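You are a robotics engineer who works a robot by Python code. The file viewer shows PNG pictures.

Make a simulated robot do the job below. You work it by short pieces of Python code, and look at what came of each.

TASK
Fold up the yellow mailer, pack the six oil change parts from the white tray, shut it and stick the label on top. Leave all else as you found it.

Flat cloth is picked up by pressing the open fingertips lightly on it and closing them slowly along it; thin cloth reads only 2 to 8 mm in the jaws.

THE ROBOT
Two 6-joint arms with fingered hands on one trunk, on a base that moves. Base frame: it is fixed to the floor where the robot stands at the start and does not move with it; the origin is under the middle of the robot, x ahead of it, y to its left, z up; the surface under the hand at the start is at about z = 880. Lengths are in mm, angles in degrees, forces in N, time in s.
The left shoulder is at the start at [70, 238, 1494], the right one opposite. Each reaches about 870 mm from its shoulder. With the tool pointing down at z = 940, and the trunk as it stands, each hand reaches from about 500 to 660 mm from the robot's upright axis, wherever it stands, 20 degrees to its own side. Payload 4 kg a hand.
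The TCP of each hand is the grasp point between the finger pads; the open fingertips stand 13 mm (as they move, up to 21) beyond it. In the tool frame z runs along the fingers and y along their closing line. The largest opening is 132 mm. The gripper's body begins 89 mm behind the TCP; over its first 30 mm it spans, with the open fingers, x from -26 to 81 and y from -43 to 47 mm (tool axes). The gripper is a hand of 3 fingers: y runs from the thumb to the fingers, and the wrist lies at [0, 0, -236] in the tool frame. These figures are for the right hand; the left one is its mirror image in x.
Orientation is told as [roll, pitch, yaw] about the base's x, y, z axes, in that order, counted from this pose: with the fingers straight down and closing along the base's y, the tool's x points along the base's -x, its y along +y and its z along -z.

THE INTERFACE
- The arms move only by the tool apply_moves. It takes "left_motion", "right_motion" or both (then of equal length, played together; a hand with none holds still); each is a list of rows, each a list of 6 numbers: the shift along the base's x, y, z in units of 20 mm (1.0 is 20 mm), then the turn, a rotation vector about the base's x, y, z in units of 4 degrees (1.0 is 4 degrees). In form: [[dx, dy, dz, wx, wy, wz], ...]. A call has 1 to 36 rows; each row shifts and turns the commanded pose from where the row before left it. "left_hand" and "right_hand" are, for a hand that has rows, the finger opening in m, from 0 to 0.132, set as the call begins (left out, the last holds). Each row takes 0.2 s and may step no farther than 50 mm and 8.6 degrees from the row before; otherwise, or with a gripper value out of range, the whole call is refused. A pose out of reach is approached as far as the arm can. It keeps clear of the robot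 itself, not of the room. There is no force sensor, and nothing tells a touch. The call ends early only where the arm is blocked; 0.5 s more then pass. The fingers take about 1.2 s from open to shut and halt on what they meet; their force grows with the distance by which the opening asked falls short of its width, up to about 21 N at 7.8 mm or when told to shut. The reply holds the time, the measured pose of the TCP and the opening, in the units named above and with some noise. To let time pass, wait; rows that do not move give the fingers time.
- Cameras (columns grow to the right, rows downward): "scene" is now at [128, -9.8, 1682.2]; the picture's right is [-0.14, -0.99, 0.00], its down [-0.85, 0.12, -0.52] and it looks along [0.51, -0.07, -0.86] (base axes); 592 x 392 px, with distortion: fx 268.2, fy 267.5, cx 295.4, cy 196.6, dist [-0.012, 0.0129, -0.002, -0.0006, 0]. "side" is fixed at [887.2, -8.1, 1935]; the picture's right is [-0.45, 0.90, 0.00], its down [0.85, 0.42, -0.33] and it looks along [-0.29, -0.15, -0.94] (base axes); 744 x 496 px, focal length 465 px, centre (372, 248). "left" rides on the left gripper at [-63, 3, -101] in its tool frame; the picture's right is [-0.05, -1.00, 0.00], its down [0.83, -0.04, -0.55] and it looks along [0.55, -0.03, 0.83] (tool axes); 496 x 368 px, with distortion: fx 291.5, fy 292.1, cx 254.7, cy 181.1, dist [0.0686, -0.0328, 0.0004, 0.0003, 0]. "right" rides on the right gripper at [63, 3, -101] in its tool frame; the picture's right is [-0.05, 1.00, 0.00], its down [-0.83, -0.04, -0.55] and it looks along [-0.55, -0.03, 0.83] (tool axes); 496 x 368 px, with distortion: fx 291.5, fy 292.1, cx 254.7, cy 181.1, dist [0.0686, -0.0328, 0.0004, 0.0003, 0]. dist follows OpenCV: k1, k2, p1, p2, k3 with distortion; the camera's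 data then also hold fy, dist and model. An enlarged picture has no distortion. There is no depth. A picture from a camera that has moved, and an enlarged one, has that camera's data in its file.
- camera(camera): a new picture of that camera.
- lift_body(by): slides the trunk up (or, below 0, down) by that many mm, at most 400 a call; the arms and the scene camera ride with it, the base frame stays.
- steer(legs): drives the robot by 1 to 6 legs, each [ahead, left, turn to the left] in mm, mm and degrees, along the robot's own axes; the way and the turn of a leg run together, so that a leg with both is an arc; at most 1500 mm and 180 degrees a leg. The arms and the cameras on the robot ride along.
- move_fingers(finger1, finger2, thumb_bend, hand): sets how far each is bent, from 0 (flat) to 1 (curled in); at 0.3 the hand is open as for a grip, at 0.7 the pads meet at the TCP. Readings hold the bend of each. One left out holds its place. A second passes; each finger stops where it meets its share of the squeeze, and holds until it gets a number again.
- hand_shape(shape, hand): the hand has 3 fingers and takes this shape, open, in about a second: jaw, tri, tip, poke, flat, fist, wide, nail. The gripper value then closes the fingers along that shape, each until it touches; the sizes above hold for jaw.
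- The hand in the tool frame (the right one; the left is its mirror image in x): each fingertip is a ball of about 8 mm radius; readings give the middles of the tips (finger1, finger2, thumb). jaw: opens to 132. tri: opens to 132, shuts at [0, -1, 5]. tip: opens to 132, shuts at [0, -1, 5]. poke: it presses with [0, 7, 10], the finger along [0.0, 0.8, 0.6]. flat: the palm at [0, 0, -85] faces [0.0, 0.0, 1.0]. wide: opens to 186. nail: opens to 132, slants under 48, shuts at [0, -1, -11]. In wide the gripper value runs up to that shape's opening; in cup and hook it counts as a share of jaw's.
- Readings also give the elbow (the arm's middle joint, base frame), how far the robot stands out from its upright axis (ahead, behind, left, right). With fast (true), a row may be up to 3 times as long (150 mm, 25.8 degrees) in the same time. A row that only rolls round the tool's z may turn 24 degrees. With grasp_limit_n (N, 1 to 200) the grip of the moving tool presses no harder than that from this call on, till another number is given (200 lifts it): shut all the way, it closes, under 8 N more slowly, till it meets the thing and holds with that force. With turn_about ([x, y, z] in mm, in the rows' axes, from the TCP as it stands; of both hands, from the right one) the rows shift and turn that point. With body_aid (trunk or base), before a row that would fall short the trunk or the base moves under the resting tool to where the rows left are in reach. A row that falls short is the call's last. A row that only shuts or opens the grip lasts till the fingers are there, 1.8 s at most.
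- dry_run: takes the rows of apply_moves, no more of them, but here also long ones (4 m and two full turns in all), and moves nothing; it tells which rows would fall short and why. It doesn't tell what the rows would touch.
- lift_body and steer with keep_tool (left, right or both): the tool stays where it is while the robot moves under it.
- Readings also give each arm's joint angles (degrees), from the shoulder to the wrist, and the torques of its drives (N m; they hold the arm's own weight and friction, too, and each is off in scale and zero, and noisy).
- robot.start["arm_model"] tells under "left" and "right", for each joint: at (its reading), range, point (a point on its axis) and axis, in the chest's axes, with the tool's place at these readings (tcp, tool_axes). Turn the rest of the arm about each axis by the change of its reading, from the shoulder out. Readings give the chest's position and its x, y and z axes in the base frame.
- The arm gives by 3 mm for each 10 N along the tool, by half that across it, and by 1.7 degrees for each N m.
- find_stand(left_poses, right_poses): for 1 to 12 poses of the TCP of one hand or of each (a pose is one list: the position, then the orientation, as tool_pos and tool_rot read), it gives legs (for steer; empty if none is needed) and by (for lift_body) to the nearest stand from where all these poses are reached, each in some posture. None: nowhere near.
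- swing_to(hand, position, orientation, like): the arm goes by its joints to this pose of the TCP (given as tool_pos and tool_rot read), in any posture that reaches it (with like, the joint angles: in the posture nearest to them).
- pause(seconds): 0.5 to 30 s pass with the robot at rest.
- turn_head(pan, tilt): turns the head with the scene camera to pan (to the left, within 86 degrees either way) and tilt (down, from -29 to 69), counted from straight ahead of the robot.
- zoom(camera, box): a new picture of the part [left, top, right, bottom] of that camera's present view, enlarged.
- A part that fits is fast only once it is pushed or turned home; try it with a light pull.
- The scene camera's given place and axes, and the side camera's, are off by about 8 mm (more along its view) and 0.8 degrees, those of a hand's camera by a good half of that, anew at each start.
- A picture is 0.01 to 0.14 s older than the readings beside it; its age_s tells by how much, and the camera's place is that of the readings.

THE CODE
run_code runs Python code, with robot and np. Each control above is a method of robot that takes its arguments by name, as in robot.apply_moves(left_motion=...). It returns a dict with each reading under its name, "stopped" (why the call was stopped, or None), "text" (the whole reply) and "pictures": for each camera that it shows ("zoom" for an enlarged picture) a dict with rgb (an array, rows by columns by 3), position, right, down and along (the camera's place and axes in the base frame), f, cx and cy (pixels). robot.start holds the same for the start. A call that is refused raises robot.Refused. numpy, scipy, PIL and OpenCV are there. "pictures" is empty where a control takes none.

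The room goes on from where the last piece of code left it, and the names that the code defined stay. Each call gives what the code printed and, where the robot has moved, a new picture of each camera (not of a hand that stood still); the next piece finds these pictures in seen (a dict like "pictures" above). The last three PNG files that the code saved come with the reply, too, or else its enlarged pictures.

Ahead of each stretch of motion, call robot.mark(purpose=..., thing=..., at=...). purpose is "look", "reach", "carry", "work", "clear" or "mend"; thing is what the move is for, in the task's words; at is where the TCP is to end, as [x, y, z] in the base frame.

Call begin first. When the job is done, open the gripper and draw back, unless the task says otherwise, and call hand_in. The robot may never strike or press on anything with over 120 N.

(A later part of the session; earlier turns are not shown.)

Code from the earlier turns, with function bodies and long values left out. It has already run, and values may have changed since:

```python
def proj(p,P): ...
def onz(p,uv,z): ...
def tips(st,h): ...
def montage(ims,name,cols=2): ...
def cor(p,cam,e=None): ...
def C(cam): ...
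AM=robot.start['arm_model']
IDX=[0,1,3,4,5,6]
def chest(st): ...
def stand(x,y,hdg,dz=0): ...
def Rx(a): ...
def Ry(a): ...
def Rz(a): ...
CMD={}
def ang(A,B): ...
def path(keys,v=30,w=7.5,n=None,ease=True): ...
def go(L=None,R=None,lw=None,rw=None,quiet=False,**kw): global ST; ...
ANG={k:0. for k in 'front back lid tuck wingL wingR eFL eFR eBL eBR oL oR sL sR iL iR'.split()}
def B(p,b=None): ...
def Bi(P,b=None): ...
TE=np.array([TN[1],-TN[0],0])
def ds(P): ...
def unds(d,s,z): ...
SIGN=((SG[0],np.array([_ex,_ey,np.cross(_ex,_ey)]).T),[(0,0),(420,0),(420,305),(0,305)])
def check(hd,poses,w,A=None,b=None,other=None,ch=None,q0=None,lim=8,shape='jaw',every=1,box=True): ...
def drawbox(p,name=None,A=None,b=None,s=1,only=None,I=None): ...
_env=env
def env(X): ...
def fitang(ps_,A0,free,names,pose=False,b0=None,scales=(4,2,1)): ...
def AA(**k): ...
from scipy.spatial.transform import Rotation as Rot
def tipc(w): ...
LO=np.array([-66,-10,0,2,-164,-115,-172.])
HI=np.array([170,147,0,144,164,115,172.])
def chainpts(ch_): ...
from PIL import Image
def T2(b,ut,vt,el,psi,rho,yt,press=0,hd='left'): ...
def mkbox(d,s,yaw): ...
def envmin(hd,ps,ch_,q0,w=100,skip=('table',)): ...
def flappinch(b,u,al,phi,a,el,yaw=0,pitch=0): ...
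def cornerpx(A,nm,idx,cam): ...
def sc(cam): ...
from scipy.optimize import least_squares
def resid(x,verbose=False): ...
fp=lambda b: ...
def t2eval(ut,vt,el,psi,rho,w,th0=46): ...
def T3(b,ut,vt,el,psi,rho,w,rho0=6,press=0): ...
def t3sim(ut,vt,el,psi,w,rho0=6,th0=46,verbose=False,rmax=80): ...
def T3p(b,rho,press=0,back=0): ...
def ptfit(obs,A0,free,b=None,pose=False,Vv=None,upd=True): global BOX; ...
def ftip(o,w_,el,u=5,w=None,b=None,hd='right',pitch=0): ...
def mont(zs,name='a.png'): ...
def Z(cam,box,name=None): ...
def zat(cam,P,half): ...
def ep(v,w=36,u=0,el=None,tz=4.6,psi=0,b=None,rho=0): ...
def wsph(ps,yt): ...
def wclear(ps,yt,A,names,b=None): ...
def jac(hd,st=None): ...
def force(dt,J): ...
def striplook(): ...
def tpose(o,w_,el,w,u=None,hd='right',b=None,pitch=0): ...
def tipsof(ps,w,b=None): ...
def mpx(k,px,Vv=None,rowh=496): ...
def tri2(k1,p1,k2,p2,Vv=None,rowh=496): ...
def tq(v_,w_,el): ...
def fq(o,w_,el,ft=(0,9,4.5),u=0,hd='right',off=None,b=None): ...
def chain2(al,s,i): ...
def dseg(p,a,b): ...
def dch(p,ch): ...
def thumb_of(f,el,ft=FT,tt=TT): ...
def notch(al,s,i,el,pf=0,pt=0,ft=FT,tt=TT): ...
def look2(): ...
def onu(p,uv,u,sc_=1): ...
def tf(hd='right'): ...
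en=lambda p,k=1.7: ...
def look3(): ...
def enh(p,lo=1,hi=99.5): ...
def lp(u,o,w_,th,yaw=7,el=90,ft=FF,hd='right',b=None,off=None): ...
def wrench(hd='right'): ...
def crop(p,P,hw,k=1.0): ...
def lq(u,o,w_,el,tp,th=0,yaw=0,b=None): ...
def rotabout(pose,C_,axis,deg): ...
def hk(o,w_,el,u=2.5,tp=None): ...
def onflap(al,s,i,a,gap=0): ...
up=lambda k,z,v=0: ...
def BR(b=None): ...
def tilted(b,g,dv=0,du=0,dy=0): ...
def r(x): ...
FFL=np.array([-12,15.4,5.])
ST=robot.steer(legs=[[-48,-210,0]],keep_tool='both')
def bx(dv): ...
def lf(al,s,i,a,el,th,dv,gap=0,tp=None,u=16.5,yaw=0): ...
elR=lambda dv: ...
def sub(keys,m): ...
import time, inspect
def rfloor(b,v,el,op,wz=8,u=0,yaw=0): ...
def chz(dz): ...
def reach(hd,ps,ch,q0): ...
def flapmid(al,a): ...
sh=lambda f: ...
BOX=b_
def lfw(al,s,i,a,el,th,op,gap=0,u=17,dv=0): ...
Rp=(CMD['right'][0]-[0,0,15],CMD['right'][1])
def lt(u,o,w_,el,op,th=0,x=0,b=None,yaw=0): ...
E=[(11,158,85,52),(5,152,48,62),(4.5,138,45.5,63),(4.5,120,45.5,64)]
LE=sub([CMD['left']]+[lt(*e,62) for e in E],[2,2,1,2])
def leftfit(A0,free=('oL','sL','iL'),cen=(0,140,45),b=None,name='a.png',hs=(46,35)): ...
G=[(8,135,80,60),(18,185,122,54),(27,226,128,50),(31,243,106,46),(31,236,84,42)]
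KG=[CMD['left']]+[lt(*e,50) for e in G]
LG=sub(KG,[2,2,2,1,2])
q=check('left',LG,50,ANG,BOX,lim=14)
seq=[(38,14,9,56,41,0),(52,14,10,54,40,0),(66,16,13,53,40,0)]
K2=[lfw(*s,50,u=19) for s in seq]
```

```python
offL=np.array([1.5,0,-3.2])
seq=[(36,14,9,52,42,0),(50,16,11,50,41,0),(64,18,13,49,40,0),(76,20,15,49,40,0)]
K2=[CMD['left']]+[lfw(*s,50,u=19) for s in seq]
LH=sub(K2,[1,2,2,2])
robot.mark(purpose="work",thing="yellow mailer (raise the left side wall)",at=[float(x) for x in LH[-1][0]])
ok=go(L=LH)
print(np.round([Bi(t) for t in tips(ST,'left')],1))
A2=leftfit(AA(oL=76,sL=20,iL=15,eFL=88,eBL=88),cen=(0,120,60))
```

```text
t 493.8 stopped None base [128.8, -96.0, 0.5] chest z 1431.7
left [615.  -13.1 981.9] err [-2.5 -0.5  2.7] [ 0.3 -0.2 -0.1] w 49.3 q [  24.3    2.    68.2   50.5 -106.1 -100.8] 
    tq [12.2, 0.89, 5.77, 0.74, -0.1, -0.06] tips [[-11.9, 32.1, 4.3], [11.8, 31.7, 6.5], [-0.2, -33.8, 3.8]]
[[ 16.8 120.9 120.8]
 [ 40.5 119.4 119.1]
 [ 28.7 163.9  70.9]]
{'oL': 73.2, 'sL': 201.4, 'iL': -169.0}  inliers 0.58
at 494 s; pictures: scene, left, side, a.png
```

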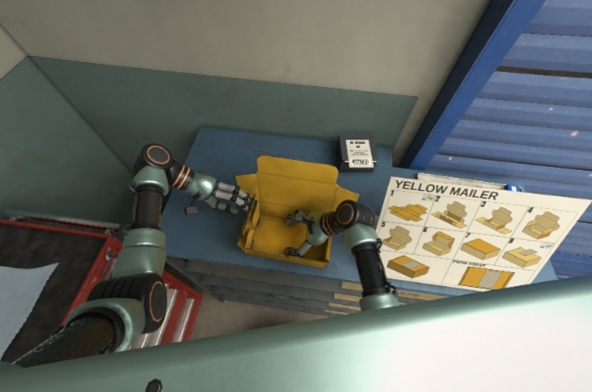

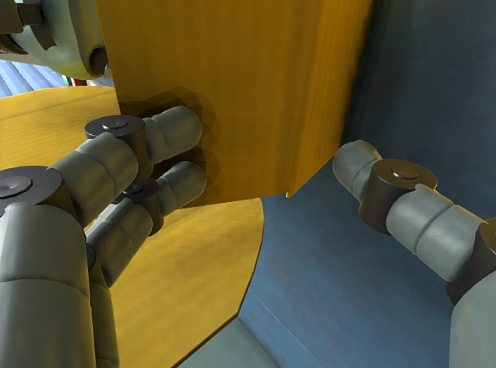

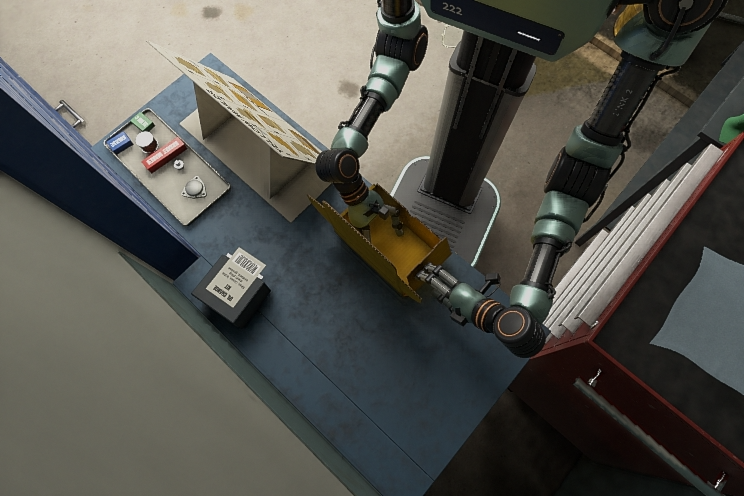

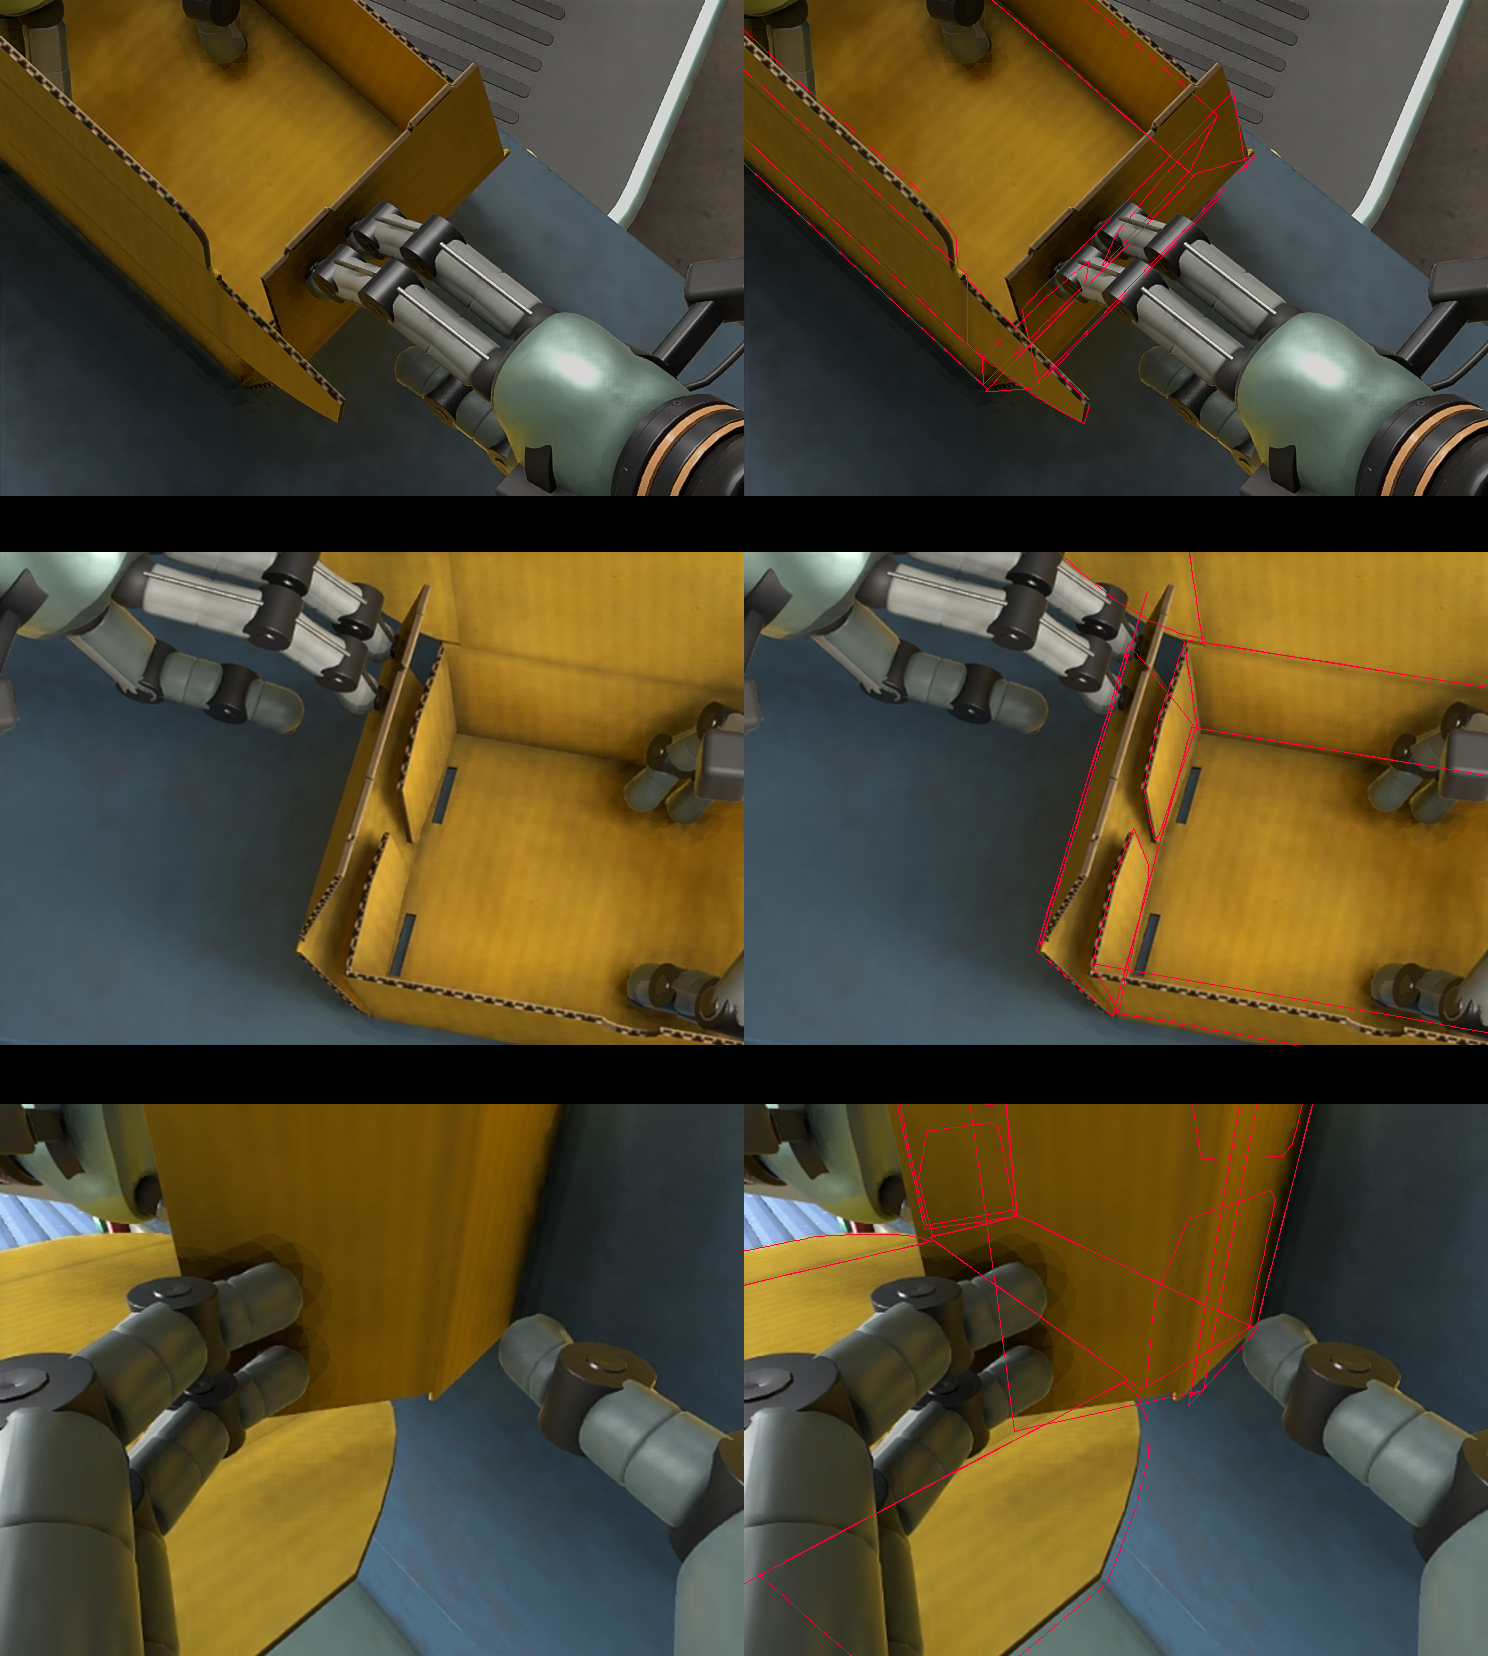

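```python
seq=[(87,24,22,49,41,0),(90,35,33,47,44,2),(90,46,44,46,48,5),(90,55,53,45,53,9)]
K2=[CMD['left']]+[lfw(*s,70,u=19) for s in seq]
LH=sub(K2,[3,2,2,2])
check('left',LH[-1:],70,AA(oL=90,sL=55,iL=53,eFL=90,eBL=90),BOX,lim=8,other=(*Rp,64,'jaw'))
robot.mark(purpose="work",thing="yellow mailer (roll the left inner wall over the ears)",at=[float(x) for x in LH[-1][0]])
ok=go(L=LH,lw=70)
print(np.round([Bi(t) for t in tips(ST,'left')],1))
A2=leftfit(AA(oL=90,sL=55,iL=53,eFL=90,eBL=90),free=(),cen=(0,95,50))
```

```text
0 [606 -57 927] [  16   -8   76   30  -94 -108]  iL:f1tip:-3
t 496.1 stopped None base [128.8, -96.0, 0.5] chest z 1431.7
left [604.3 -57.6 930.6] err [-2.1 -0.2  3.6] [ 0.  -0.   0.1] w 70.5 q [  14.5   -7.8   78.3   30.3  -95.4 -106.8] 
    tq [9.22, -1.67, 5.85, 0.09, 0.03, 0.06] tips [[-12.7, 42.8, 5.0], [11.6, 42.0, 5.2], [0.3, -44.1, 4.1]]
[[ 16.5  62.1  67.3]
 [ 40.6  62.6  70.5]
 [ 37.3 132.1  18.4]]
at 496 s; pictures: scene, left, side, a.png
```

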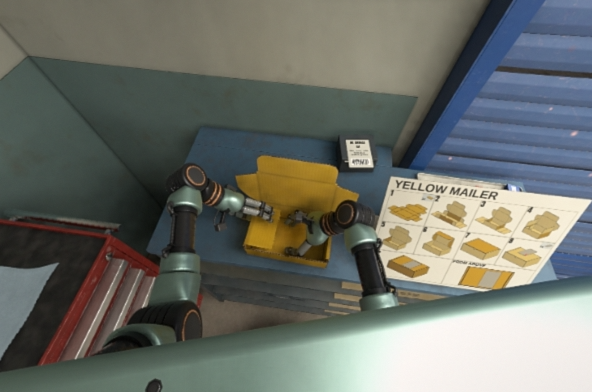

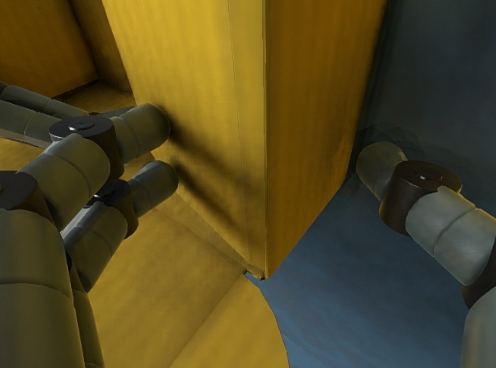

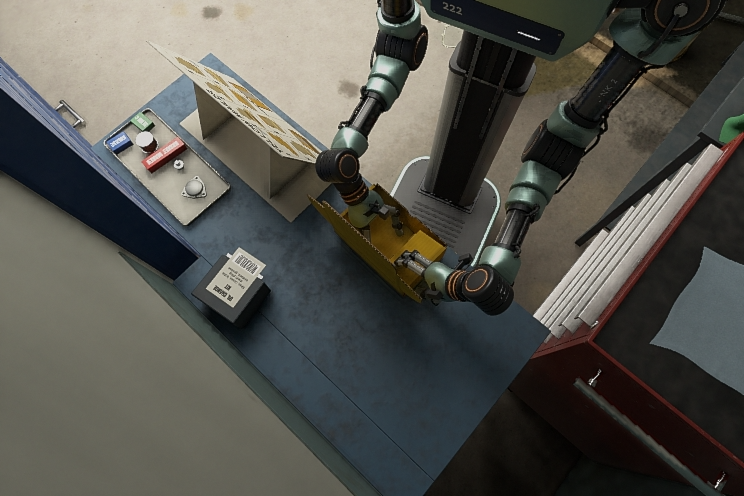

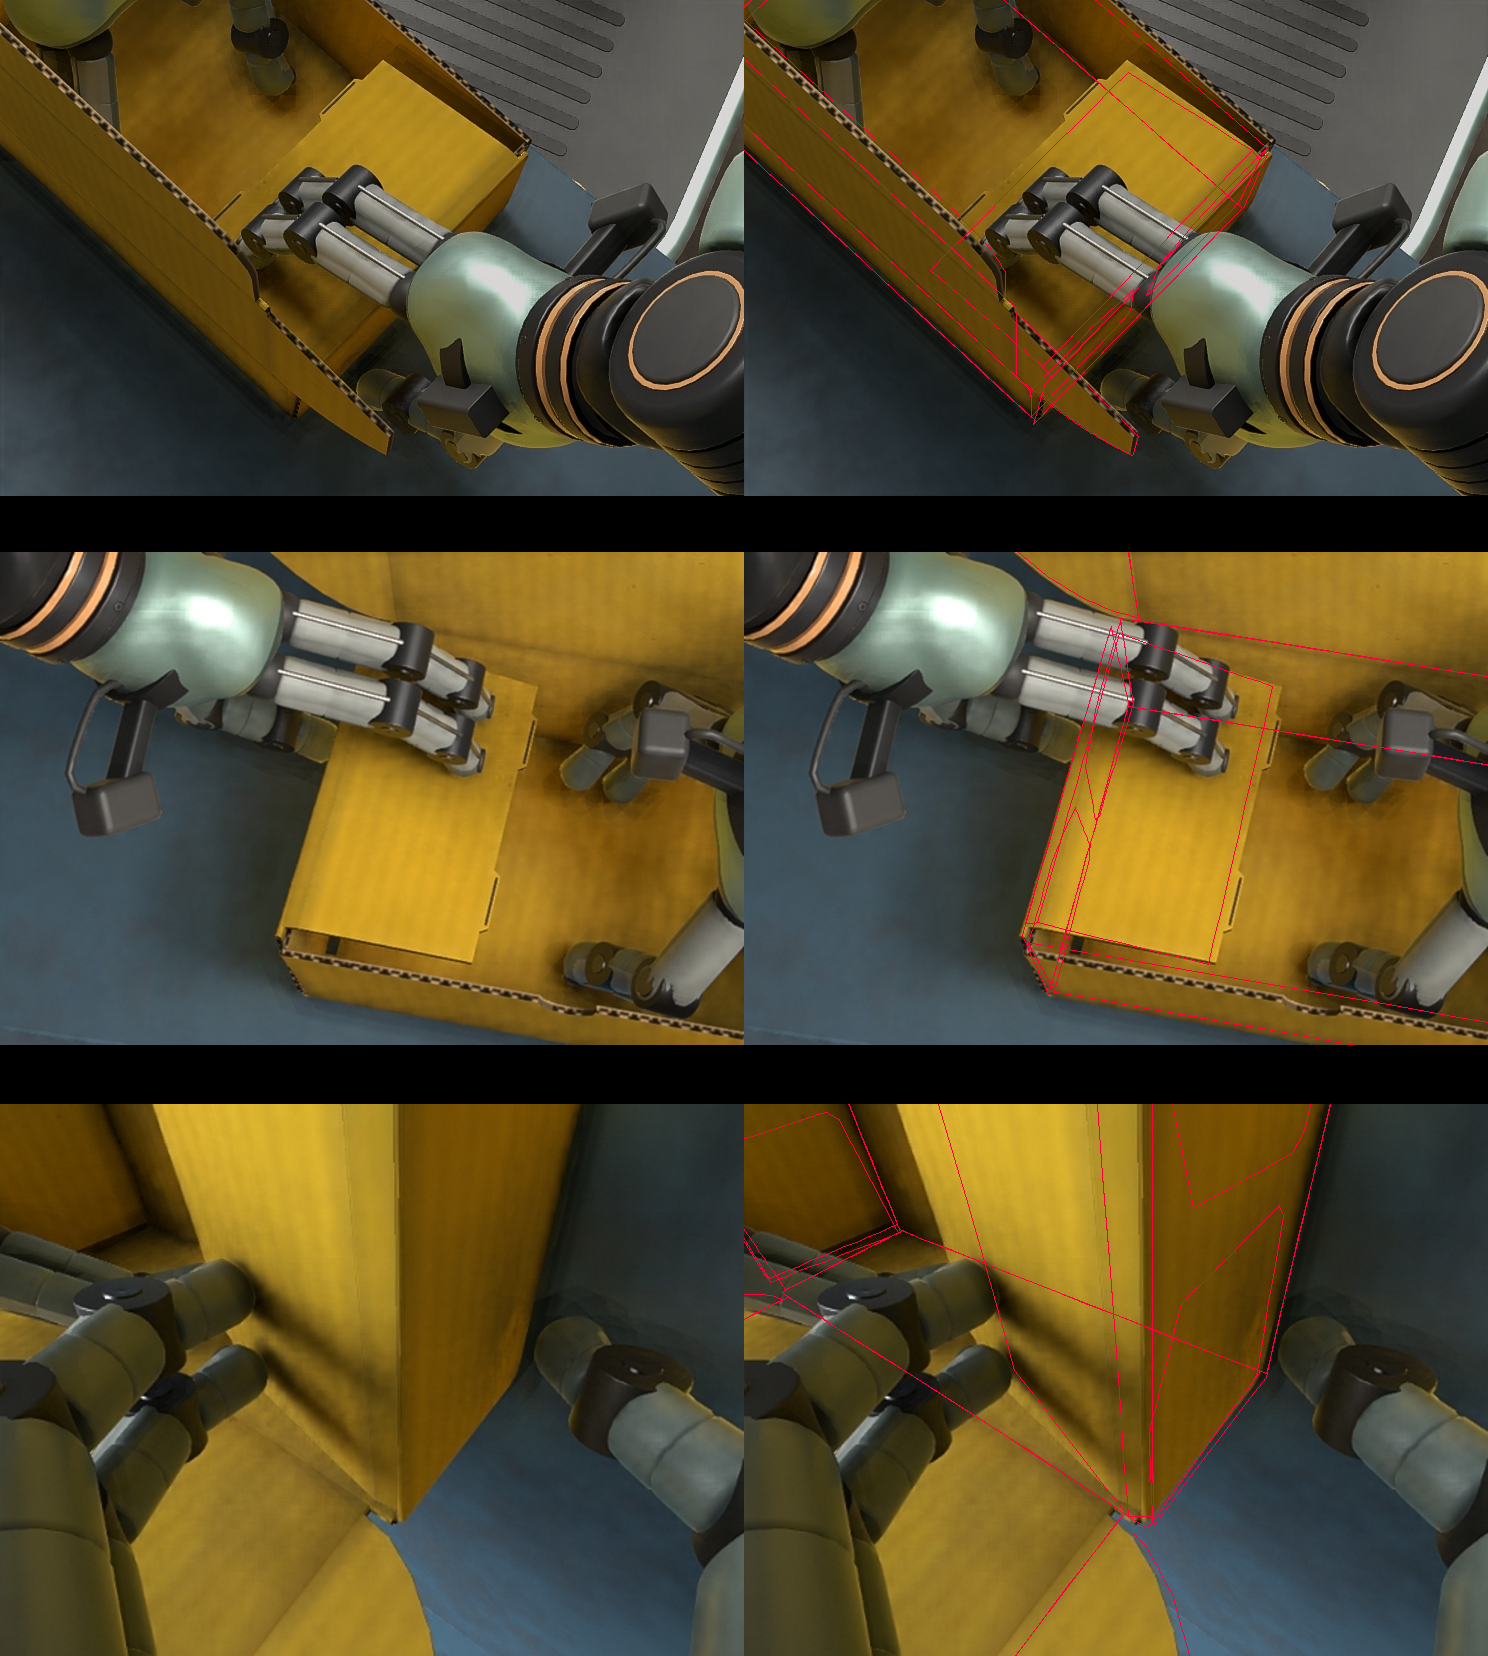

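```python
ANG.update(oL=90,sL=58,iL=48,eFL=90,eBL=90)
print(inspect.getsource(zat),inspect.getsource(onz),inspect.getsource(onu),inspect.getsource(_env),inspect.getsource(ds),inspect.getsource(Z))
pt=Z('side',[92,98,242,238]) 
print(pt['rgb'].shape)
Image.fromarray(pt['rgb']).resize((pt['rgb'].shape[1]*2,pt['rgb'].shape[0]*2),Image.BICUBIC).save('a.png')
pf=C('side'); Image.fromarray(pf['rgb']).resize((1488,992),Image.BICUBIC).save('b.png')
```

```text
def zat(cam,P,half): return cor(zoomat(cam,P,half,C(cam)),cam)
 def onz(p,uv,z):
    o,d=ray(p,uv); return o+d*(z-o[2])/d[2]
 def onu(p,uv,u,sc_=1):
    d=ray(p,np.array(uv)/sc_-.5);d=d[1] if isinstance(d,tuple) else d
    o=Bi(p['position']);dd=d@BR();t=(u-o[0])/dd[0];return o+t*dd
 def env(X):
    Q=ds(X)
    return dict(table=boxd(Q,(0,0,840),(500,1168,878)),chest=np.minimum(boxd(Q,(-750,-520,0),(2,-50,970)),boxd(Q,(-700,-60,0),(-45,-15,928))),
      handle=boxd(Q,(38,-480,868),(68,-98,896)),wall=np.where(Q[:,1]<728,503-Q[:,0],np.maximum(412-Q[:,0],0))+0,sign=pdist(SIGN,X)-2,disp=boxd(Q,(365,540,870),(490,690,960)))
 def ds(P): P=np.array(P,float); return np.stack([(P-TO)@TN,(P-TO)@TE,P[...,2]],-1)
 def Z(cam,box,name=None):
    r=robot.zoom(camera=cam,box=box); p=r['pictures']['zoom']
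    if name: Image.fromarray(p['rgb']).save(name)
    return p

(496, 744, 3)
at 496 s; pictures: a.png, b.png
```

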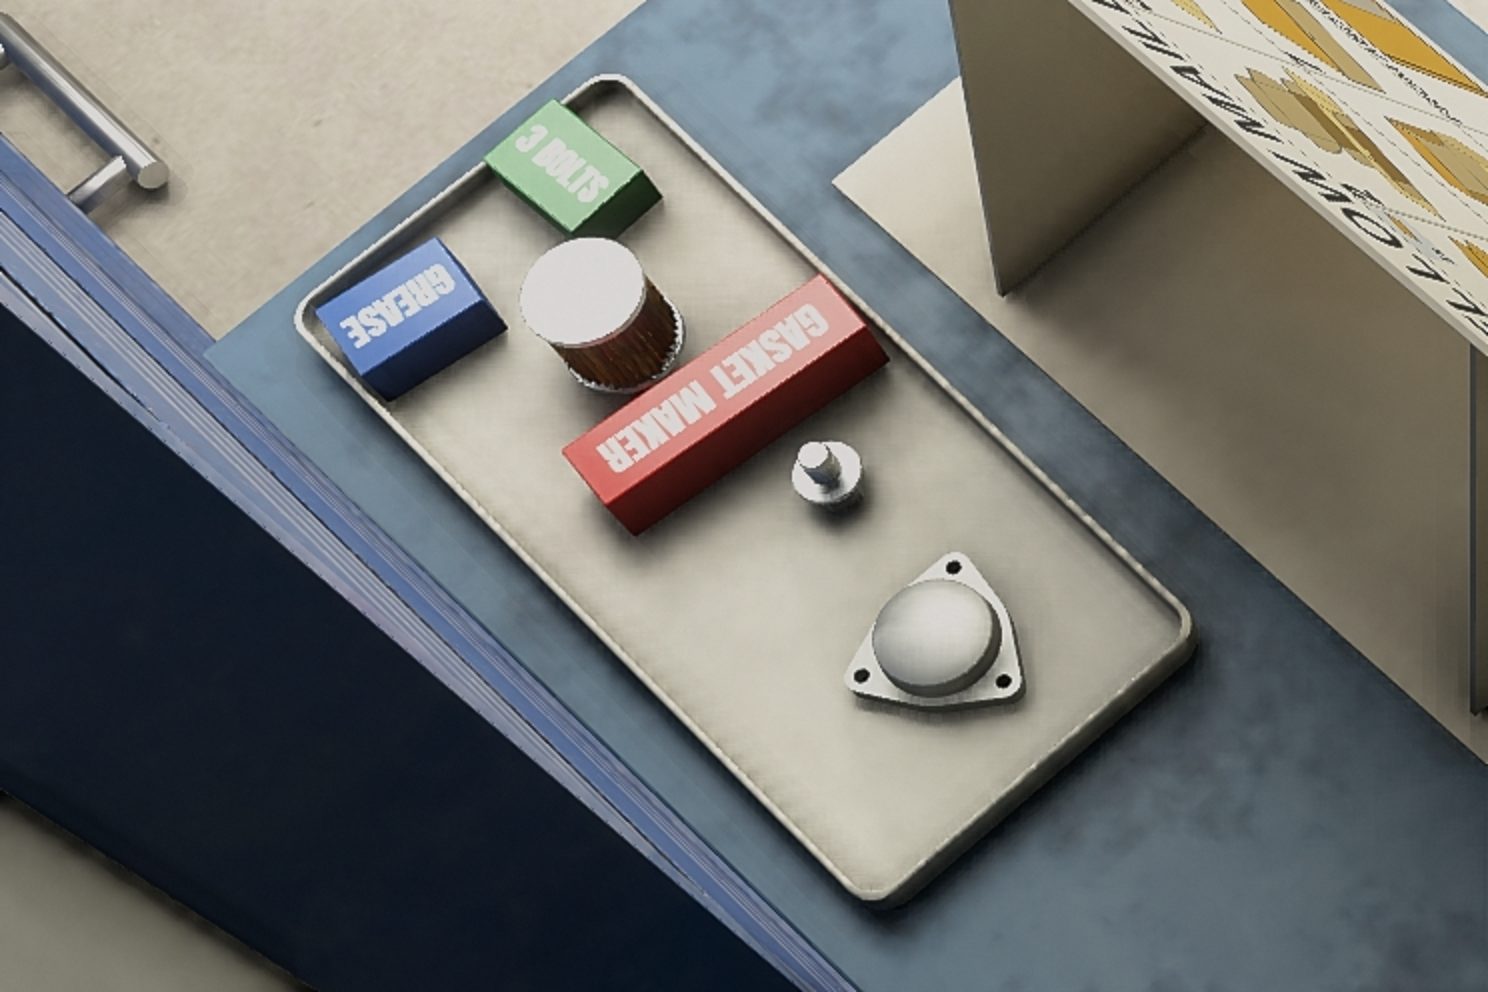

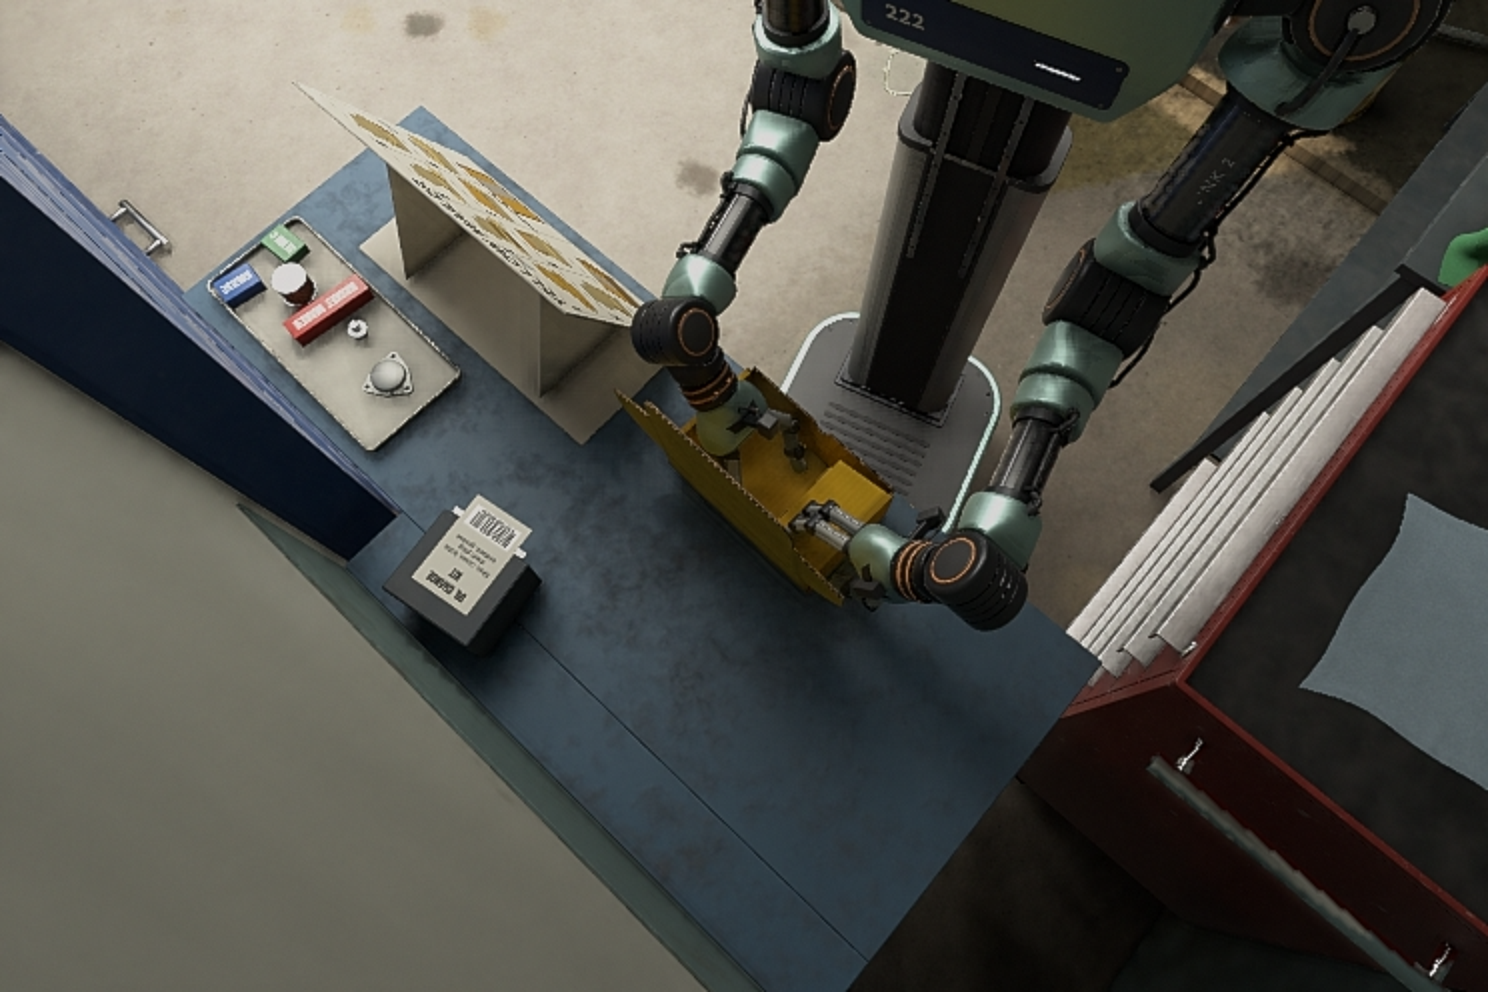

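```python
ptc=cor(pt,'side')
px=lambda uv:np.array(uv,float)/2-.25
def height(p,top,bot,zb=883):
    Pb=onz(p,px(bot),zb)
    hs=np.arange(0,100,.25); e=[np.linalg.norm(proj(p,Pb+[0,0,h])-px(top)) for h in hs]; return hs[np.argmin(e)],round(min(e),1)
PARTS={}
for n,top,pairs in (('green',[(555,99),(484,157),(571,229),(642,169)],[((642,169),(663,197))]),
    ('blue',[(437,237),(317,309),(364,371),(484,298)],[((484,298),(507,327)),((364,371),(388,399))]),
    ('red',[(821,273),(562,450),(607,507),(867,326)],[((867,326),(890,360)),((607,507),(635,537))])):
    hh=[height(ptc,*x) for x in pairs]; h_=np.mean([x[0] for x in hh])
    Q=np.array([onz(ptc,px(t),883+h_) for t in top]); e=np.roll(Q,-1,0)-Q
    PARTS[n]=dict(c=Q.mean(0),h=h_,Q=Q)
    print(n,hh,'centre',Q.mean(0).round(),'ds',ds(Q.mean(0)).round(),'edges',np.linalg.norm(e,axis=1).round(1),'dirs',np.degrees(np.arctan2(e[:,1],e[:,0])).round())
h_=height(ptc,(583,292),(624,337)); c_=onz(ptc,px((583,292)),883+h_[0]); print('filter',h_,c_.round(),ds(c_).round(),np.linalg.norm(onz(ptc,px((519,297)),c_[2])-onz(ptc,px((647,287)),c_[2])))
PARTS['filter']=dict(c=c_,h=h_[0])
c_=onz(ptc,px((828,473)),895); print('plug',c_.round(),ds(c_).round(),np.linalg.norm(onz(ptc,px((792,476)),895)-onz(ptc,px((864,470)),895)),height(ptc,(814,457),(828,473),895))
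PARTS['plug']=dict(c=c_)
Q=np.array([onz(ptc,px(t),888) for t in [(953,567),(861,676),(1003,681)]]); print('cover',Q.round(),Q.mean(0).round(),ds(Q.mean(0)).round(),np.linalg.norm(Q-Q.mean(0),axis=1),np.linalg.norm(onz(ptc,px((872,640)),897)-onz(ptc,px((997,630)),897)),height(ptc,(933,632),px((0,0))*0+np.array([939,641]),888))
PARTS['cover']=dict(c=Q.mean(0),Q=Q)
print('tray',[ds(onz(ptc,px(t),895)).round() for t in [(610,65),(285,315),(872,912),(1203,628)]])
print('signplate',[ds(onz(pf,np.array(t)/2,882)).round() for t in [(358,245),(582,442)]], 'sign',SIGN)
print('table right corners',[ds(onz(pf,np.array(t)/2,880)).round() for t in [(422,105),(183,292)]])
print('door handle',[ds(onz(pf,np.array(t)/2,1000)).round() for t in [(120,203),(168,243)]])
```

```text
green [(np.float64(17.75), np.float64(0.2))] centre [ 519. -865.  901.] ds [ 270. 1114.  901.] edges [33.5 48.3 33.8 47.9] dirs [ -15.   76.  165. -103.]
blue [(np.float64(18.5), np.float64(1.2)), (np.float64(18.0), np.float64(1.5))] centre [ 594. -883.  901.] ds [ 347. 1110.  901.] edges [48.7 33.6 48.6 33.5] dirs [ -26.   66.  154. -114.]
red [(np.float64(22.75), np.float64(0.5)), (np.float64(22.0), np.float64(0.1))] centre [ 575. -757.  905.] ds [293. 995. 905.] edges [109.5  30.  110.   29.5] dirs [ -23.   67.  158. -112.]
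filter (np.float64(31.0), np.float64(1.1)) [ 566. -816.  914.] [ 301. 1054.  914.] 45.47170543504342
plug [ 583. -709.  895.] [288. 946. 895.] 25.56324771743197 (np.float64(12.0), np.float64(0.5))
cover [[ 593. -652.  888.]
 [ 643. -658.  888.]
 [ 623. -612.  888.]] [ 620. -640.  888.] [305. 870. 888.] [29.2 29.2 29. ] 43.5490302172431 (np.float64(6.5), np.float64(0.5))
tray [array([ 230., 1140.,  895.]), array([ 378., 1143.,  895.]), array([388., 805., 895.]), array([240., 800., 895.])]
signplate [array([ 204., 1052.,  882.]), array([204., 630., 882.])] sign ((array([ 553.4, -370.5, 1146. ]), array([[-0.3, -0.5,  0.8],
       [-1. ,  0.1, -0.2],
       [ 0. , -0.9, -0.5]])), [(0, 0), (420, 0), (420, 305), (0, 305)])
table right corners [array([  -8., 1164.,  880.]), array([ 403., 1169.,  880.])]
door handle [array([ 377., 1214., 1000.]), array([ 373., 1125., 1000.])]
at 496 s; pictures: none, as the robot has not moved
```

```python
print(AM['right'])
print({k:v for k,v in ST.items() if k not in('pictures','text')})
def brot(a,th):
    a=np.array(a,float);a/=np.linalg.norm(a);K=np.array([[0,-a[2],a[1]],[a[2],0,-a[0]],[-a[1],a[0],0]])
    return np.eye(3)+np.sin(th)[:,None,None]*K+(1-np.cos(th))[:,None,None]*(K@K)
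def bfk(hd,q):
    m=AM[hd];n=len(q);R=np.tile(np.eye(3),(n,1,1));t=np.zeros((n,3));pts=[];axs=[]
    for i in range(7):
        p=np.array(m['point'][i],float);a=np.array(m['axis'][i],float)
        pts.append(R@p+t);axs.append(R@a)
        if i==2: continue
        Ri=brot(a,np.radians(q[:,i]-m['at'][i]))
        t=np.einsum('nij,nj->ni',R,p-Ri@p)+t;R=R@Ri
    return R@np.array(m['tcp'],float)+t,R@np.array(m['tool_axes']).T,np.stack(pts,1),np.stack(axs,1)
def bik(hd,P,R,cp,cR,q0,it=25):
    n=len(P);cp=np.broadcast_to(cp,(n,3));cR=np.broadcast_to(cR,(n,3,3))
    Pl=np.einsum('nji,nj->ni',cR,P-cp);Rl=np.swapaxes(cR,1,2)@R
    q=np.array(np.broadcast_to(q0,(n,7)),float);rg=np.array(AM[hd]['range'],float)
    for k in range(it+1):
        p,Rq,pts,axs=bfk(hd,q)
        e=np.c_[Pl-p,200*Rot.from_matrix(Rl@np.swapaxes(Rq,1,2)).as_rotvec()]
        if k==it:break
        J=np.concatenate([np.cross(axs[:,IDX],p[:,None]-pts[:,IDX]),200*axs[:,IDX]],2)
        d=np.linalg.solve(J@np.swapaxes(J,1,2)+9*np.eye(6),(J@e[...,None]))[...,0]
        d*=np.minimum(1,.35/np.abs(d).max(1))[:,None]
        q[:,IDX]+=np.degrees(d);q=np.clip(q,rg[:,0],rg[:,1])
    return q,np.linalg.norm(e,axis=1),np.einsum('nij,nkj->nki',cR,pts)+cp[:,None]
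def barm(hd,P,R,pts):
    m=1 if hd=='right' else -1
    T=np.array([[0,0,-236],[66*m,3,-104],[0,0,-175],[0,0,-120]],float);r=[52,22,38,45]
    X=[P[:,None]+np.einsum('nij,kj->nki',R,T)];e,wr,sh=pts[:,3],pts[:,5],pts[:,1]
    F=((0,58),(.15,55),(.3,50),(.45,42),(.6,40),(.75,45),(.87,46))
    X.append(np.stack([e+(wr-e)*t for t,_ in F],1));r+=[x for _,x in F]
    X.append(np.stack([sh+(e-sh)*t for t in(.5,.75)],1));r+=[52,52]
    return np.concatenate(X,1),np.array(r,float)
def bclear(hd,P,R,pts):
    X,r=barm(hd,P,R,pts);D=env(X.reshape(-1,3))
    return np.min([(D[k].reshape(len(P),-1)-r).min(1) for k in('sign','wall','disp','table','chest')],0)
t0=time.time()
n=2000;q,e,pts=bik('right',np.tile(Rp[0],(n,1)),np.tile(Rp[1],(n,1,1)),*chest(ST),[10,20,0,80,0,-70,0]);print(time.time()-t0,q[0].round(),e[0],bclear('right',np.tile(Rp[0],(n,1)),np.tile(Rp[1],(n,1,1)),pts)[0],time.time()-t0)
```

```text
{'at': [30.21, -2.8, 0.0, 85.51, -2.69, -115.49, -89.75], 'range': [[-66.0, 170.0], [-10.0, 147.0], [0.0, 0.0], [2.0, 144.0], [-164.0, 164.0], [-115.0, 115.0], [-172.0, 172.0]], 'point': [[65.5, -168.1, 0.6], [65.5, -237.9, 0.6], [114.1, -233.2, -82.2], [253.2, -222.2, -260.4], [357.1, -220.3, -243.2], [550.1, -219.5, -149.5], [550.5, -219.5, -204.5]], 'axis': [[0.0, -1.0, -0.0001], [-0.8627, 0.0001, -0.5058], [0.0, 0.0, 0.0], [0.0247, -0.9988, -0.0423], [0.8995, 0.0038, 0.4368], [0.0042, -1.0, -0.0001], [0.0071, 0.0001, -1.0]], 'slides': [False, False, False, False, False, False, False], 'tcp': [551.8, -219.5, -385.9], 'tool_axes': [[-1.0, 0.0, -0.0071], [0.0, 1.0, 0.0001], [0.0071, 0.0001, -1.0]]}
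{'stopped': None, 'time_s': 496.1, 'left_tool_pos': [604.3, -57.6, 930.6], 'left_tool_rot': [37.0, 9.0, 162.1], 'left_width': 70.5, 'left_shape': 'wide', 'left_bend': [0.48, 0.49, 0.49], 'left_fingertips': [[-12.7, 42.8, 5.0], [11.6, 42.0, 5.2], [0.3, -44.1, 4.1]], 'left_joint angles': [14.5, -7.8, 0.0, 78.3, 30.3, -95.4, -106.8], 'left_joint torques': [9.22, -1.67, -0.06, 5.85, 0.09, 0.03, 0.06], 'left_elbow': [305.0, 96.9, 1133.2], 'right_tool_pos': [544.7, -140.0, 900.6], 'right_tool_rot': [6.6, 40.0, -98.3], 'right_width': 64.1, 'right_shape': 'wide', 'right_bend': [0.51, 0.5, 0.51], 'right_fingertips': [[11.9, 40.6, 5.6], [-12.2, 40.0, 4.4], [0.6, -40.9, 3.9]], 'right_joint angles': [-8.4, -8.8, 0.0, 97.8, 30.5, -78.1, 5.3], 'right_joint torques': [-1.47, 1.67, -0.04, -0.09, -1.74, -0.34, -0.45], 'right_elbow': [181.9, -286.1, 1115.7], "left joints allow a turn about the tool's z of": [60.0, -280.0], 'trunk travel left (down, up)': [-877.0, 63.0], 'robot x, y, heading': [128.8, -96.0, 0.5], 'stands out': [536.0, 256.0, 300.0, 300.0], 'chest position': [126.4, -96.6, 1431.7], 'chest axes': [[1.0, 0.0066, 0.0001], [-0.0066, 1.0, -0.0001], [-0.0001, 0.0001, 1.0]], 'head pan, tilt': [-7.8, 58.6]}
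0.4261894226074219 [ -8.  -9.   0.  95.  30. -76.   4.] 3.0857164495188915e-13 19.81296638841569 0.46428465843200684
at 496 s; pictures: none, as the robot has not moved
```

```python
def topR(psi,tilt=0,side=0):
    # closing line (tool y) at azimuth psi; tilt about the closing line; side about the other level axis
    return Rz(psi-90)@Rx(side)@Ry(tilt)@np.diag([-1.,1,-1])
TG={'cover':([620,-640,895],range(0,360,45)),'plug':([583,-709,897],range(0,360,45)),'red':([575,-757,897],(67,247)),'filter':([566,-816,902],(-20,160,20,200,-60,120)),'green':([519,-865,895],(-15,165)),'blue':([594,-883,895],(66,246))}
def cands(bs):
    P=[];R=[];nm=[];meta=[]
    for k,(p,ps_) in TG.items():
        for psi in ps_:
            for tl in ((0,-15,15) if len(ps_)>4 else (0,-12,12,-24,24)):
                P.append(p);R.append(topR(psi,tl));nm.append(k);meta.append((psi,tl))
    for j,s_ in enumerate(bs):
      b=mkbox(90,s_,-17)
      for v in (-55,50):
        for psi in range(-17,343,90):
            for tl in (0,-15,15):
                R_=topR(psi,tl);p=B([-5,v,18],b)
                if Bi(p-236*R_[:,2],b)[0]<25: P.append(p);R.append(R_);nm.append(f'b{s_}_{v}');meta.append((psi,tl))
    return np.array(P,float),np.array(R),np.array(nm),meta
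CP,CR,CN,CM=cands((410,490)); print(len(CP))
def dmin(rel):  # base centre's least distance from the table's edge for a heading rel to its normal
    a=np.radians(abs(rel));r=90;return (235-r)*abs(np.cos(a))+(215-r)*abs(np.sin(a))+r+30
def score(hd,rel,s_,z,d=None,CP=CP,CR=CR,CN=CN):
    p=unds(-dmin(rel) if d is None else d,s_,0);ch=stand(p[0],p[1],-15.9+rel,z-1494)
    q,e,pts=bik(hd,CP,CR,ch[0],ch[1],[20,30,0,70,0,-80,0],it=18)
    m=np.minimum(q[:,IDX]-LO[IDX],HI[IDX]-q[:,IDX]);m[:,2]=np.minimum(HI[3]-q[:,3],q[:,3]-24)
    sc=np.minimum(np.where(e<1,m.min(1)*4,-e),bclear(hd,CP,CR,pts)-8)
    return {k:(sc[CN==k].max()) for k in dict.fromkeys(CN)},sc,q
t0=time.time();RES=[]
for hd,rels,ss in (('right',(30,45,60,75,90),range(560,921,60)),('left',(-30,-45,-60,-75,-90),range(680,1101,60))):
  for rel in rels:
    for s_ in ss:
      for z in (1494,1430):
        r,_,_=score(hd,rel,s_,z);RES.append((hd,rel,s_,z,r))
print(time.time()-t0)
for bs in (410,490):
    f=lambda r:min([r[k] for k in TG]+[r[f'b{bs}_-55'],r[f'b{bs}_50']])
    for x in sorted(RES,key=lambda x:-f(x[4]))[:6]: print(bs,x[:4],{str(k):round(v) for k,v in x[4].items()})
```

```text
136
6.615933179855347
410 ('right', 60, 740, 1494) {'cover': 47, 'plug': 34, 'red': 10, 'filter': 32, 'green': 19, 'blue': 6, 'b410_-55': 31, 'b410_50': 7, 'b490_-55': 28, 'b490_50': 25}
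410 ('right', 60, 800, 1494) {'cover': 45, 'plug': 47, 'red': 31, 'filter': 47, 'green': 20, 'blue': 6, 'b410_-55': 15, 'b410_50': -6, 'b490_-55': 19, 'b490_50': 10}
410 ('left', -30, 980, 1494) {'cover': -6, 'plug': 0, 'red': 8, 'filter': 9, 'green': -12, 'blue': -1, 'b410_-55': 52, 'b410_50': 77, 'b490_-55': 18, 'b490_50': 76}
410 ('left', -30, 1040, 1494) {'cover': -6, 'plug': -9, 'red': -6, 'filter': -2, 'green': 2, 'blue': -15, 'b410_-55': 36, 'b410_50': 68, 'b490_-55': 14, 'b490_50': 60}
410 ('left', -30, 920, 1494) {'cover': -6, 'plug': 5, 'red': -8, 'filter': -2, 'green': -16, 'blue': -16, 'b410_-55': 32, 'b410_50': 61, 'b490_-55': 28, 'b490_50': 34}
410 ('right', 45, 560, 1430) {'cover': 31, 'plug': 34, 'red': 10, 'filter': 40, 'green': 3, 'blue': -16, 'b410_-55': 57, 'b410_50': -20, 'b490_-55': 28, 'b490_50': 40}
490 ('right', 60, 740, 1494) {'cover': 47, 'plug': 34, 'red': 10, 'filter': 32, 'green': 19, 'blue': 6, 'b410_-55': 31, 'b410_50': 7, 'b490_-55': 28, 'b490_50': 25}
490 ('right', 60, 800, 1494) {'cover': 45, 'plug': 47, 'red': 31, 'filter': 47, 'green': 20, 'blue': 6, 'b410_-55': 15, 'b410_50': -6, 'b490_-55': 19, 'b490_50': 10}
490 ('right', 60, 860, 1494) {'cover': 31, 'plug': 47, 'red': 49, 'filter': 47, 'green': 28, 'blue': 28, 'b410_-55': 3, 'b410_50': -23, 'b490_-55': 6, 'b490_50': 1}
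490 ('right', 45, 620, 1430) {'cover': 41, 'plug': 40, 'red': 10, 'filter': 25, 'green': 0, 'blue': 23, 'b410_-55': 15, 'b410_50': -82, 'b490_-55': 28, 'b490_50': 1}
490 ('left', -30, 1100, 1494) {'cover': -5, 'plug': -9, 'red': -12, 'filter': -3, 'green': 23, 'blue': 6, 'b410_-55': 51, 'b410_50': -69, 'b490_-55': 23, 'b490_50': 65}
490 ('left', -30, 980, 1494) {'cover': -6, 'plug': 0, 'red': 8, 'filter': 9, 'green': -12, 'blue': -1, 'b410_-55': 52, 'b410_50': 77, 'b490_-55': 18, 'b490_50': 76}
at 496 s; pictures: none, as the robot has not moved
```

```python
def lroof(be,a,th,yaw=0,wt=19,u=19,b=None,ot=124.5,show=False):
    s=be*.51;f=onflap(90,s,be-s,a)
    def res(x):
        el,op=x;t=tipc(op);P,R=lq(u,f[0],f[1]+offL[2],el,(-12,t[0],t[1]),th=th,yaw=yaw,b=b)
        T=Bi(P+R@np.array([0,-t[0],t[1]]),b);return [T[1]-ot,T[2]-offL[2]-wt]
    r=least_squares(res,[70,40],bounds=([30,0],[90,90]));el,op=r.x;t=tipc(op)
    if show: print(be,np.round(f),'el',round(el),'op',round(op),np.round(r.fun,1))
    return lq(u,f[0],f[1]+offL[2],el,(-12,t[0],t[1]),th=th,yaw=yaw,b=b),op
ch=chest(ST)
ks=[lroof(116,47,11,-2,show=True),lroof(126,50,20,-4,show=True),lroof(138,53,30,-6,show=True),lroof(150,56,40,-7,show=True),lroof(165,60,47,-7,show=True)]
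check('left',[ks[0][0]],ks[0][1],AA(sL=59,iL=57),BOX,lim=3)
for ds_ in (80,100):
    print(ds_);ch2=(ch[0]+TE*ds_,ch[1])
    fin=lq(19,93.5,10+offL[2],90,FFL,th=50,yaw=-7)
    check('left',[k[0] for k in ks]+[fin],[k[1] for k in ks]+[14],[AA(sL=b*.51,iL=b*.49) for b in (116,126,138,150,165)]+[AA(sL=78,iL=98)],BOX,ch=ch2,lim=5)
print(np.round([Bi(fin[0]+fin[1]@np.array(t)) for t in ([-12,15.4,5],[12,15.4,5],[0,-15.5,4])],1))
```

```text
116 [62. 60.] el 55 op 60 [-0.  0.]
126 [62. 50.] el 60 op 58 [-0.  0.]
138 [65. 38.] el 65 op 52 [ 0. -0.]
150 [71. 27.] el 70 op 43 [-0. -0.]
165 [83. 14.] el 83 op 27 [-0. -0.]
0 [606 -62 924] [  15   -9   77   28  -93 -110]  oL:thtip:1 iL:f1tip:-3
80
0 [606 -62 924] [  19    1   72   37  -94 -113]  eBL:thtip:4 oL:thtip:1 iL:f1tip:-3
1 [608 -63 920] [  13    1   79   36  -88 -118]  eBL:thtip:4 oL:thtip:1 iL:f1tip:-3
2 [609 -62 915] [   6    1   86   37  -78 -124]  eBL:thtip:4 oL:thtip:1 iL:f1tip:-2
3 [607 -59 910] [  -1    1   90   39  -66 -131]  eBL:thtip:4 oL:thtip:1 sL:f1:4 iL:f1tip:-2
4 [602 -52 903] [  -9   -3   96   31  -51 -132]  base:f1tip:2 front:palm:5 eBL:thtip:4 eFL:palm:3 oL:palm:0 sL:palm:-1 iL:palm:-1
5 [600 -47 902] [ -13   -7   97   24  -42 -132]  table:f1tip:2 base:f1tip:-1 front:palm:-5 eBL:thtip:3 eFL:palm:-3 oL:palm:-7 sL:palm:-7 iL:palm:-7
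100
0 [606 -62 924] [  20    4   70   40  -94 -114]  eBL:thtip:4 oL:thtip:1 iL:f1tip:-3
1 [608 -63 920] [  14    3   78   39  -87 -119]  eBL:thtip:4 oL:thtip:1 iL:f1tip:-3
2 [609 -62 915] [   7    4   84   40  -78 -125]  eBL:thtip:4 oL:thtip:1 iL:f1tip:-2
3 [607 -59 910] [   0    4   89   42  -66 -131]  eBL:thtip:4 oL:thtip:1 sL:f1:4 iL:f1tip:-2
4 [602 -52 903] [  -8    0   95   34  -50 -132]  base:f1tip:2 front:palm:5 eBL:thtip:4 eFL:palm:3 oL:palm:0 sL:palm:-1 iL:palm:-1
5 [600 -47 902] [ -12   -3   97   27  -42 -131]  table:f1tip:2 base:f1tip:-1 front:palm:-5 eBL:thtip:3 eFL:palm:-3 oL:palm:-7 sL:palm:-7 iL:palm:-7
[[ 19.   93.5   6.8]
 [ 34.3  91.6  25.2]
 [ 29.7 123.3  16.6]]
at 496 s; pictures: none, as the robot has not moved
```

```python
P0,R0_=CMD['right']
Rk=[CMD['right'],(P0+BR()@[0,-3,18],R0_),(P0+BR()@[-3,-35,85],R0_),(P0+BR()@[-30,-85,175],BR()@Rx(-10)@BR().T@R0_),(B([-70,-170,290]),Rz(10)@BR()@Rx(-18)@BR().T@R0_)]
RX=path([Rk[0],(*Rk[1],14),(*Rk[2],35),(*Rk[3],45),(*Rk[4],45)])
print(len(RX));q=check('right',RX,64,AA(sL=59,iL=57),BOX,lim=7)
ch2=(ch[0]+TE*90,ch[1]);check('right',[(RX[-1][0]+TE*90,RX[-1][1])],64,ch=ch2,q0=q,lim=60,box=False)
```

```text
11
0 [ 544 -139  892] [ -8  -9  96  30 -77   5]  table:f2tip:-3 base:f2tip:-6 front:th:4 back:f2:5 oR:lamp:4 sR:lamp:1 iR:lamp:1
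1 [ 543 -142  907] [ -8  -9  99  30 -79   6]  front:th:5 back:f2:6
2 [ 539 -152  932] [ -9  -8 104  31 -83   8]  
3 [ 532 -167  964] [-10  -5 111  33 -88  12]  
4 [ 522 -181  996] [-10  -5 119  31 -95  16]  
5 [ 505 -196 1032] [ -10   -5  127   28 -104   20]  
6 [ 487 -212 1066] [  -9   -4  134   26 -113   23]  
7 [ 470 -230 1098] [  -6    2  140   33 -115   29] IK!31 
8 [ 452 -250 1129] [  -2   12  144   46 -115   39] IK!50 
9 [ 433 -271 1158] [   1   27  144   62 -115   51] IK!35 
10 [ 424 -282 1173] [   2   37  144   72 -115   56] IK!32 
0 [ 399 -369 1173] [   2   37  144   72 -115   56] IK!32
at 496 s; pictures: none, as the robot has not moved
```

```python
Rk=[CMD['right'],(P0+BR()@[0,-3,18],R0_),(P0+BR()@[-3,-35,85],R0_),(P0+BR()@[-20,-70,140],Rz(-12)@R0_),(B([-45,-105,185]),Rz(-32)@R0_)]
RX=path([Rk[0],(*Rk[1],14),(*Rk[2],35),(*Rk[3],45),(*Rk[4],45)])
print(len(RX));q=check('right',RX,64,AA(sL=59,iL=57),BOX,lim=7)
check('right',[(RX[-1][0]+TE*90,RX[-1][1])],64,ch=ch2,q0=q,lim=70,box=False)
```

```text
9
0 [ 544 -139  893] [ -8  -9  96  30 -77   5]  table:f2tip:-3 base:f2tip:-6 front:th:4 back:f2:5 oR:lamp:5 sR:lamp:1 iR:lamp:1
1 [ 543 -142  909] [ -8  -9  99  30 -79   6]  front:th:5 back:f2:6
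2 [ 538 -154  937] [ -9  -7 105  31 -84   9]  
3 [ 531 -170  971] [-10  -5 113  33 -89  13]  
4 [ 516 -187 1006] [-15  -3 123  33 -90  22]  
5 [ 499 -203 1033] [-20  -1 132  32 -89  31]  
6 [ 486 -215 1052] [-24  -1 139  29 -87  37]  
7 [ 473 -224 1065] [-29  -4 144  24 -86  41] IK!4 
8 [ 468 -228 1068] [-32  -7 144  21 -84  41] IK!20 
0 [ 443 -314 1068] [-32  -7 144  21 -84  41] IK!20 sign:f2tip:22
at 496 s; pictures: none, as the robot has not moved
```

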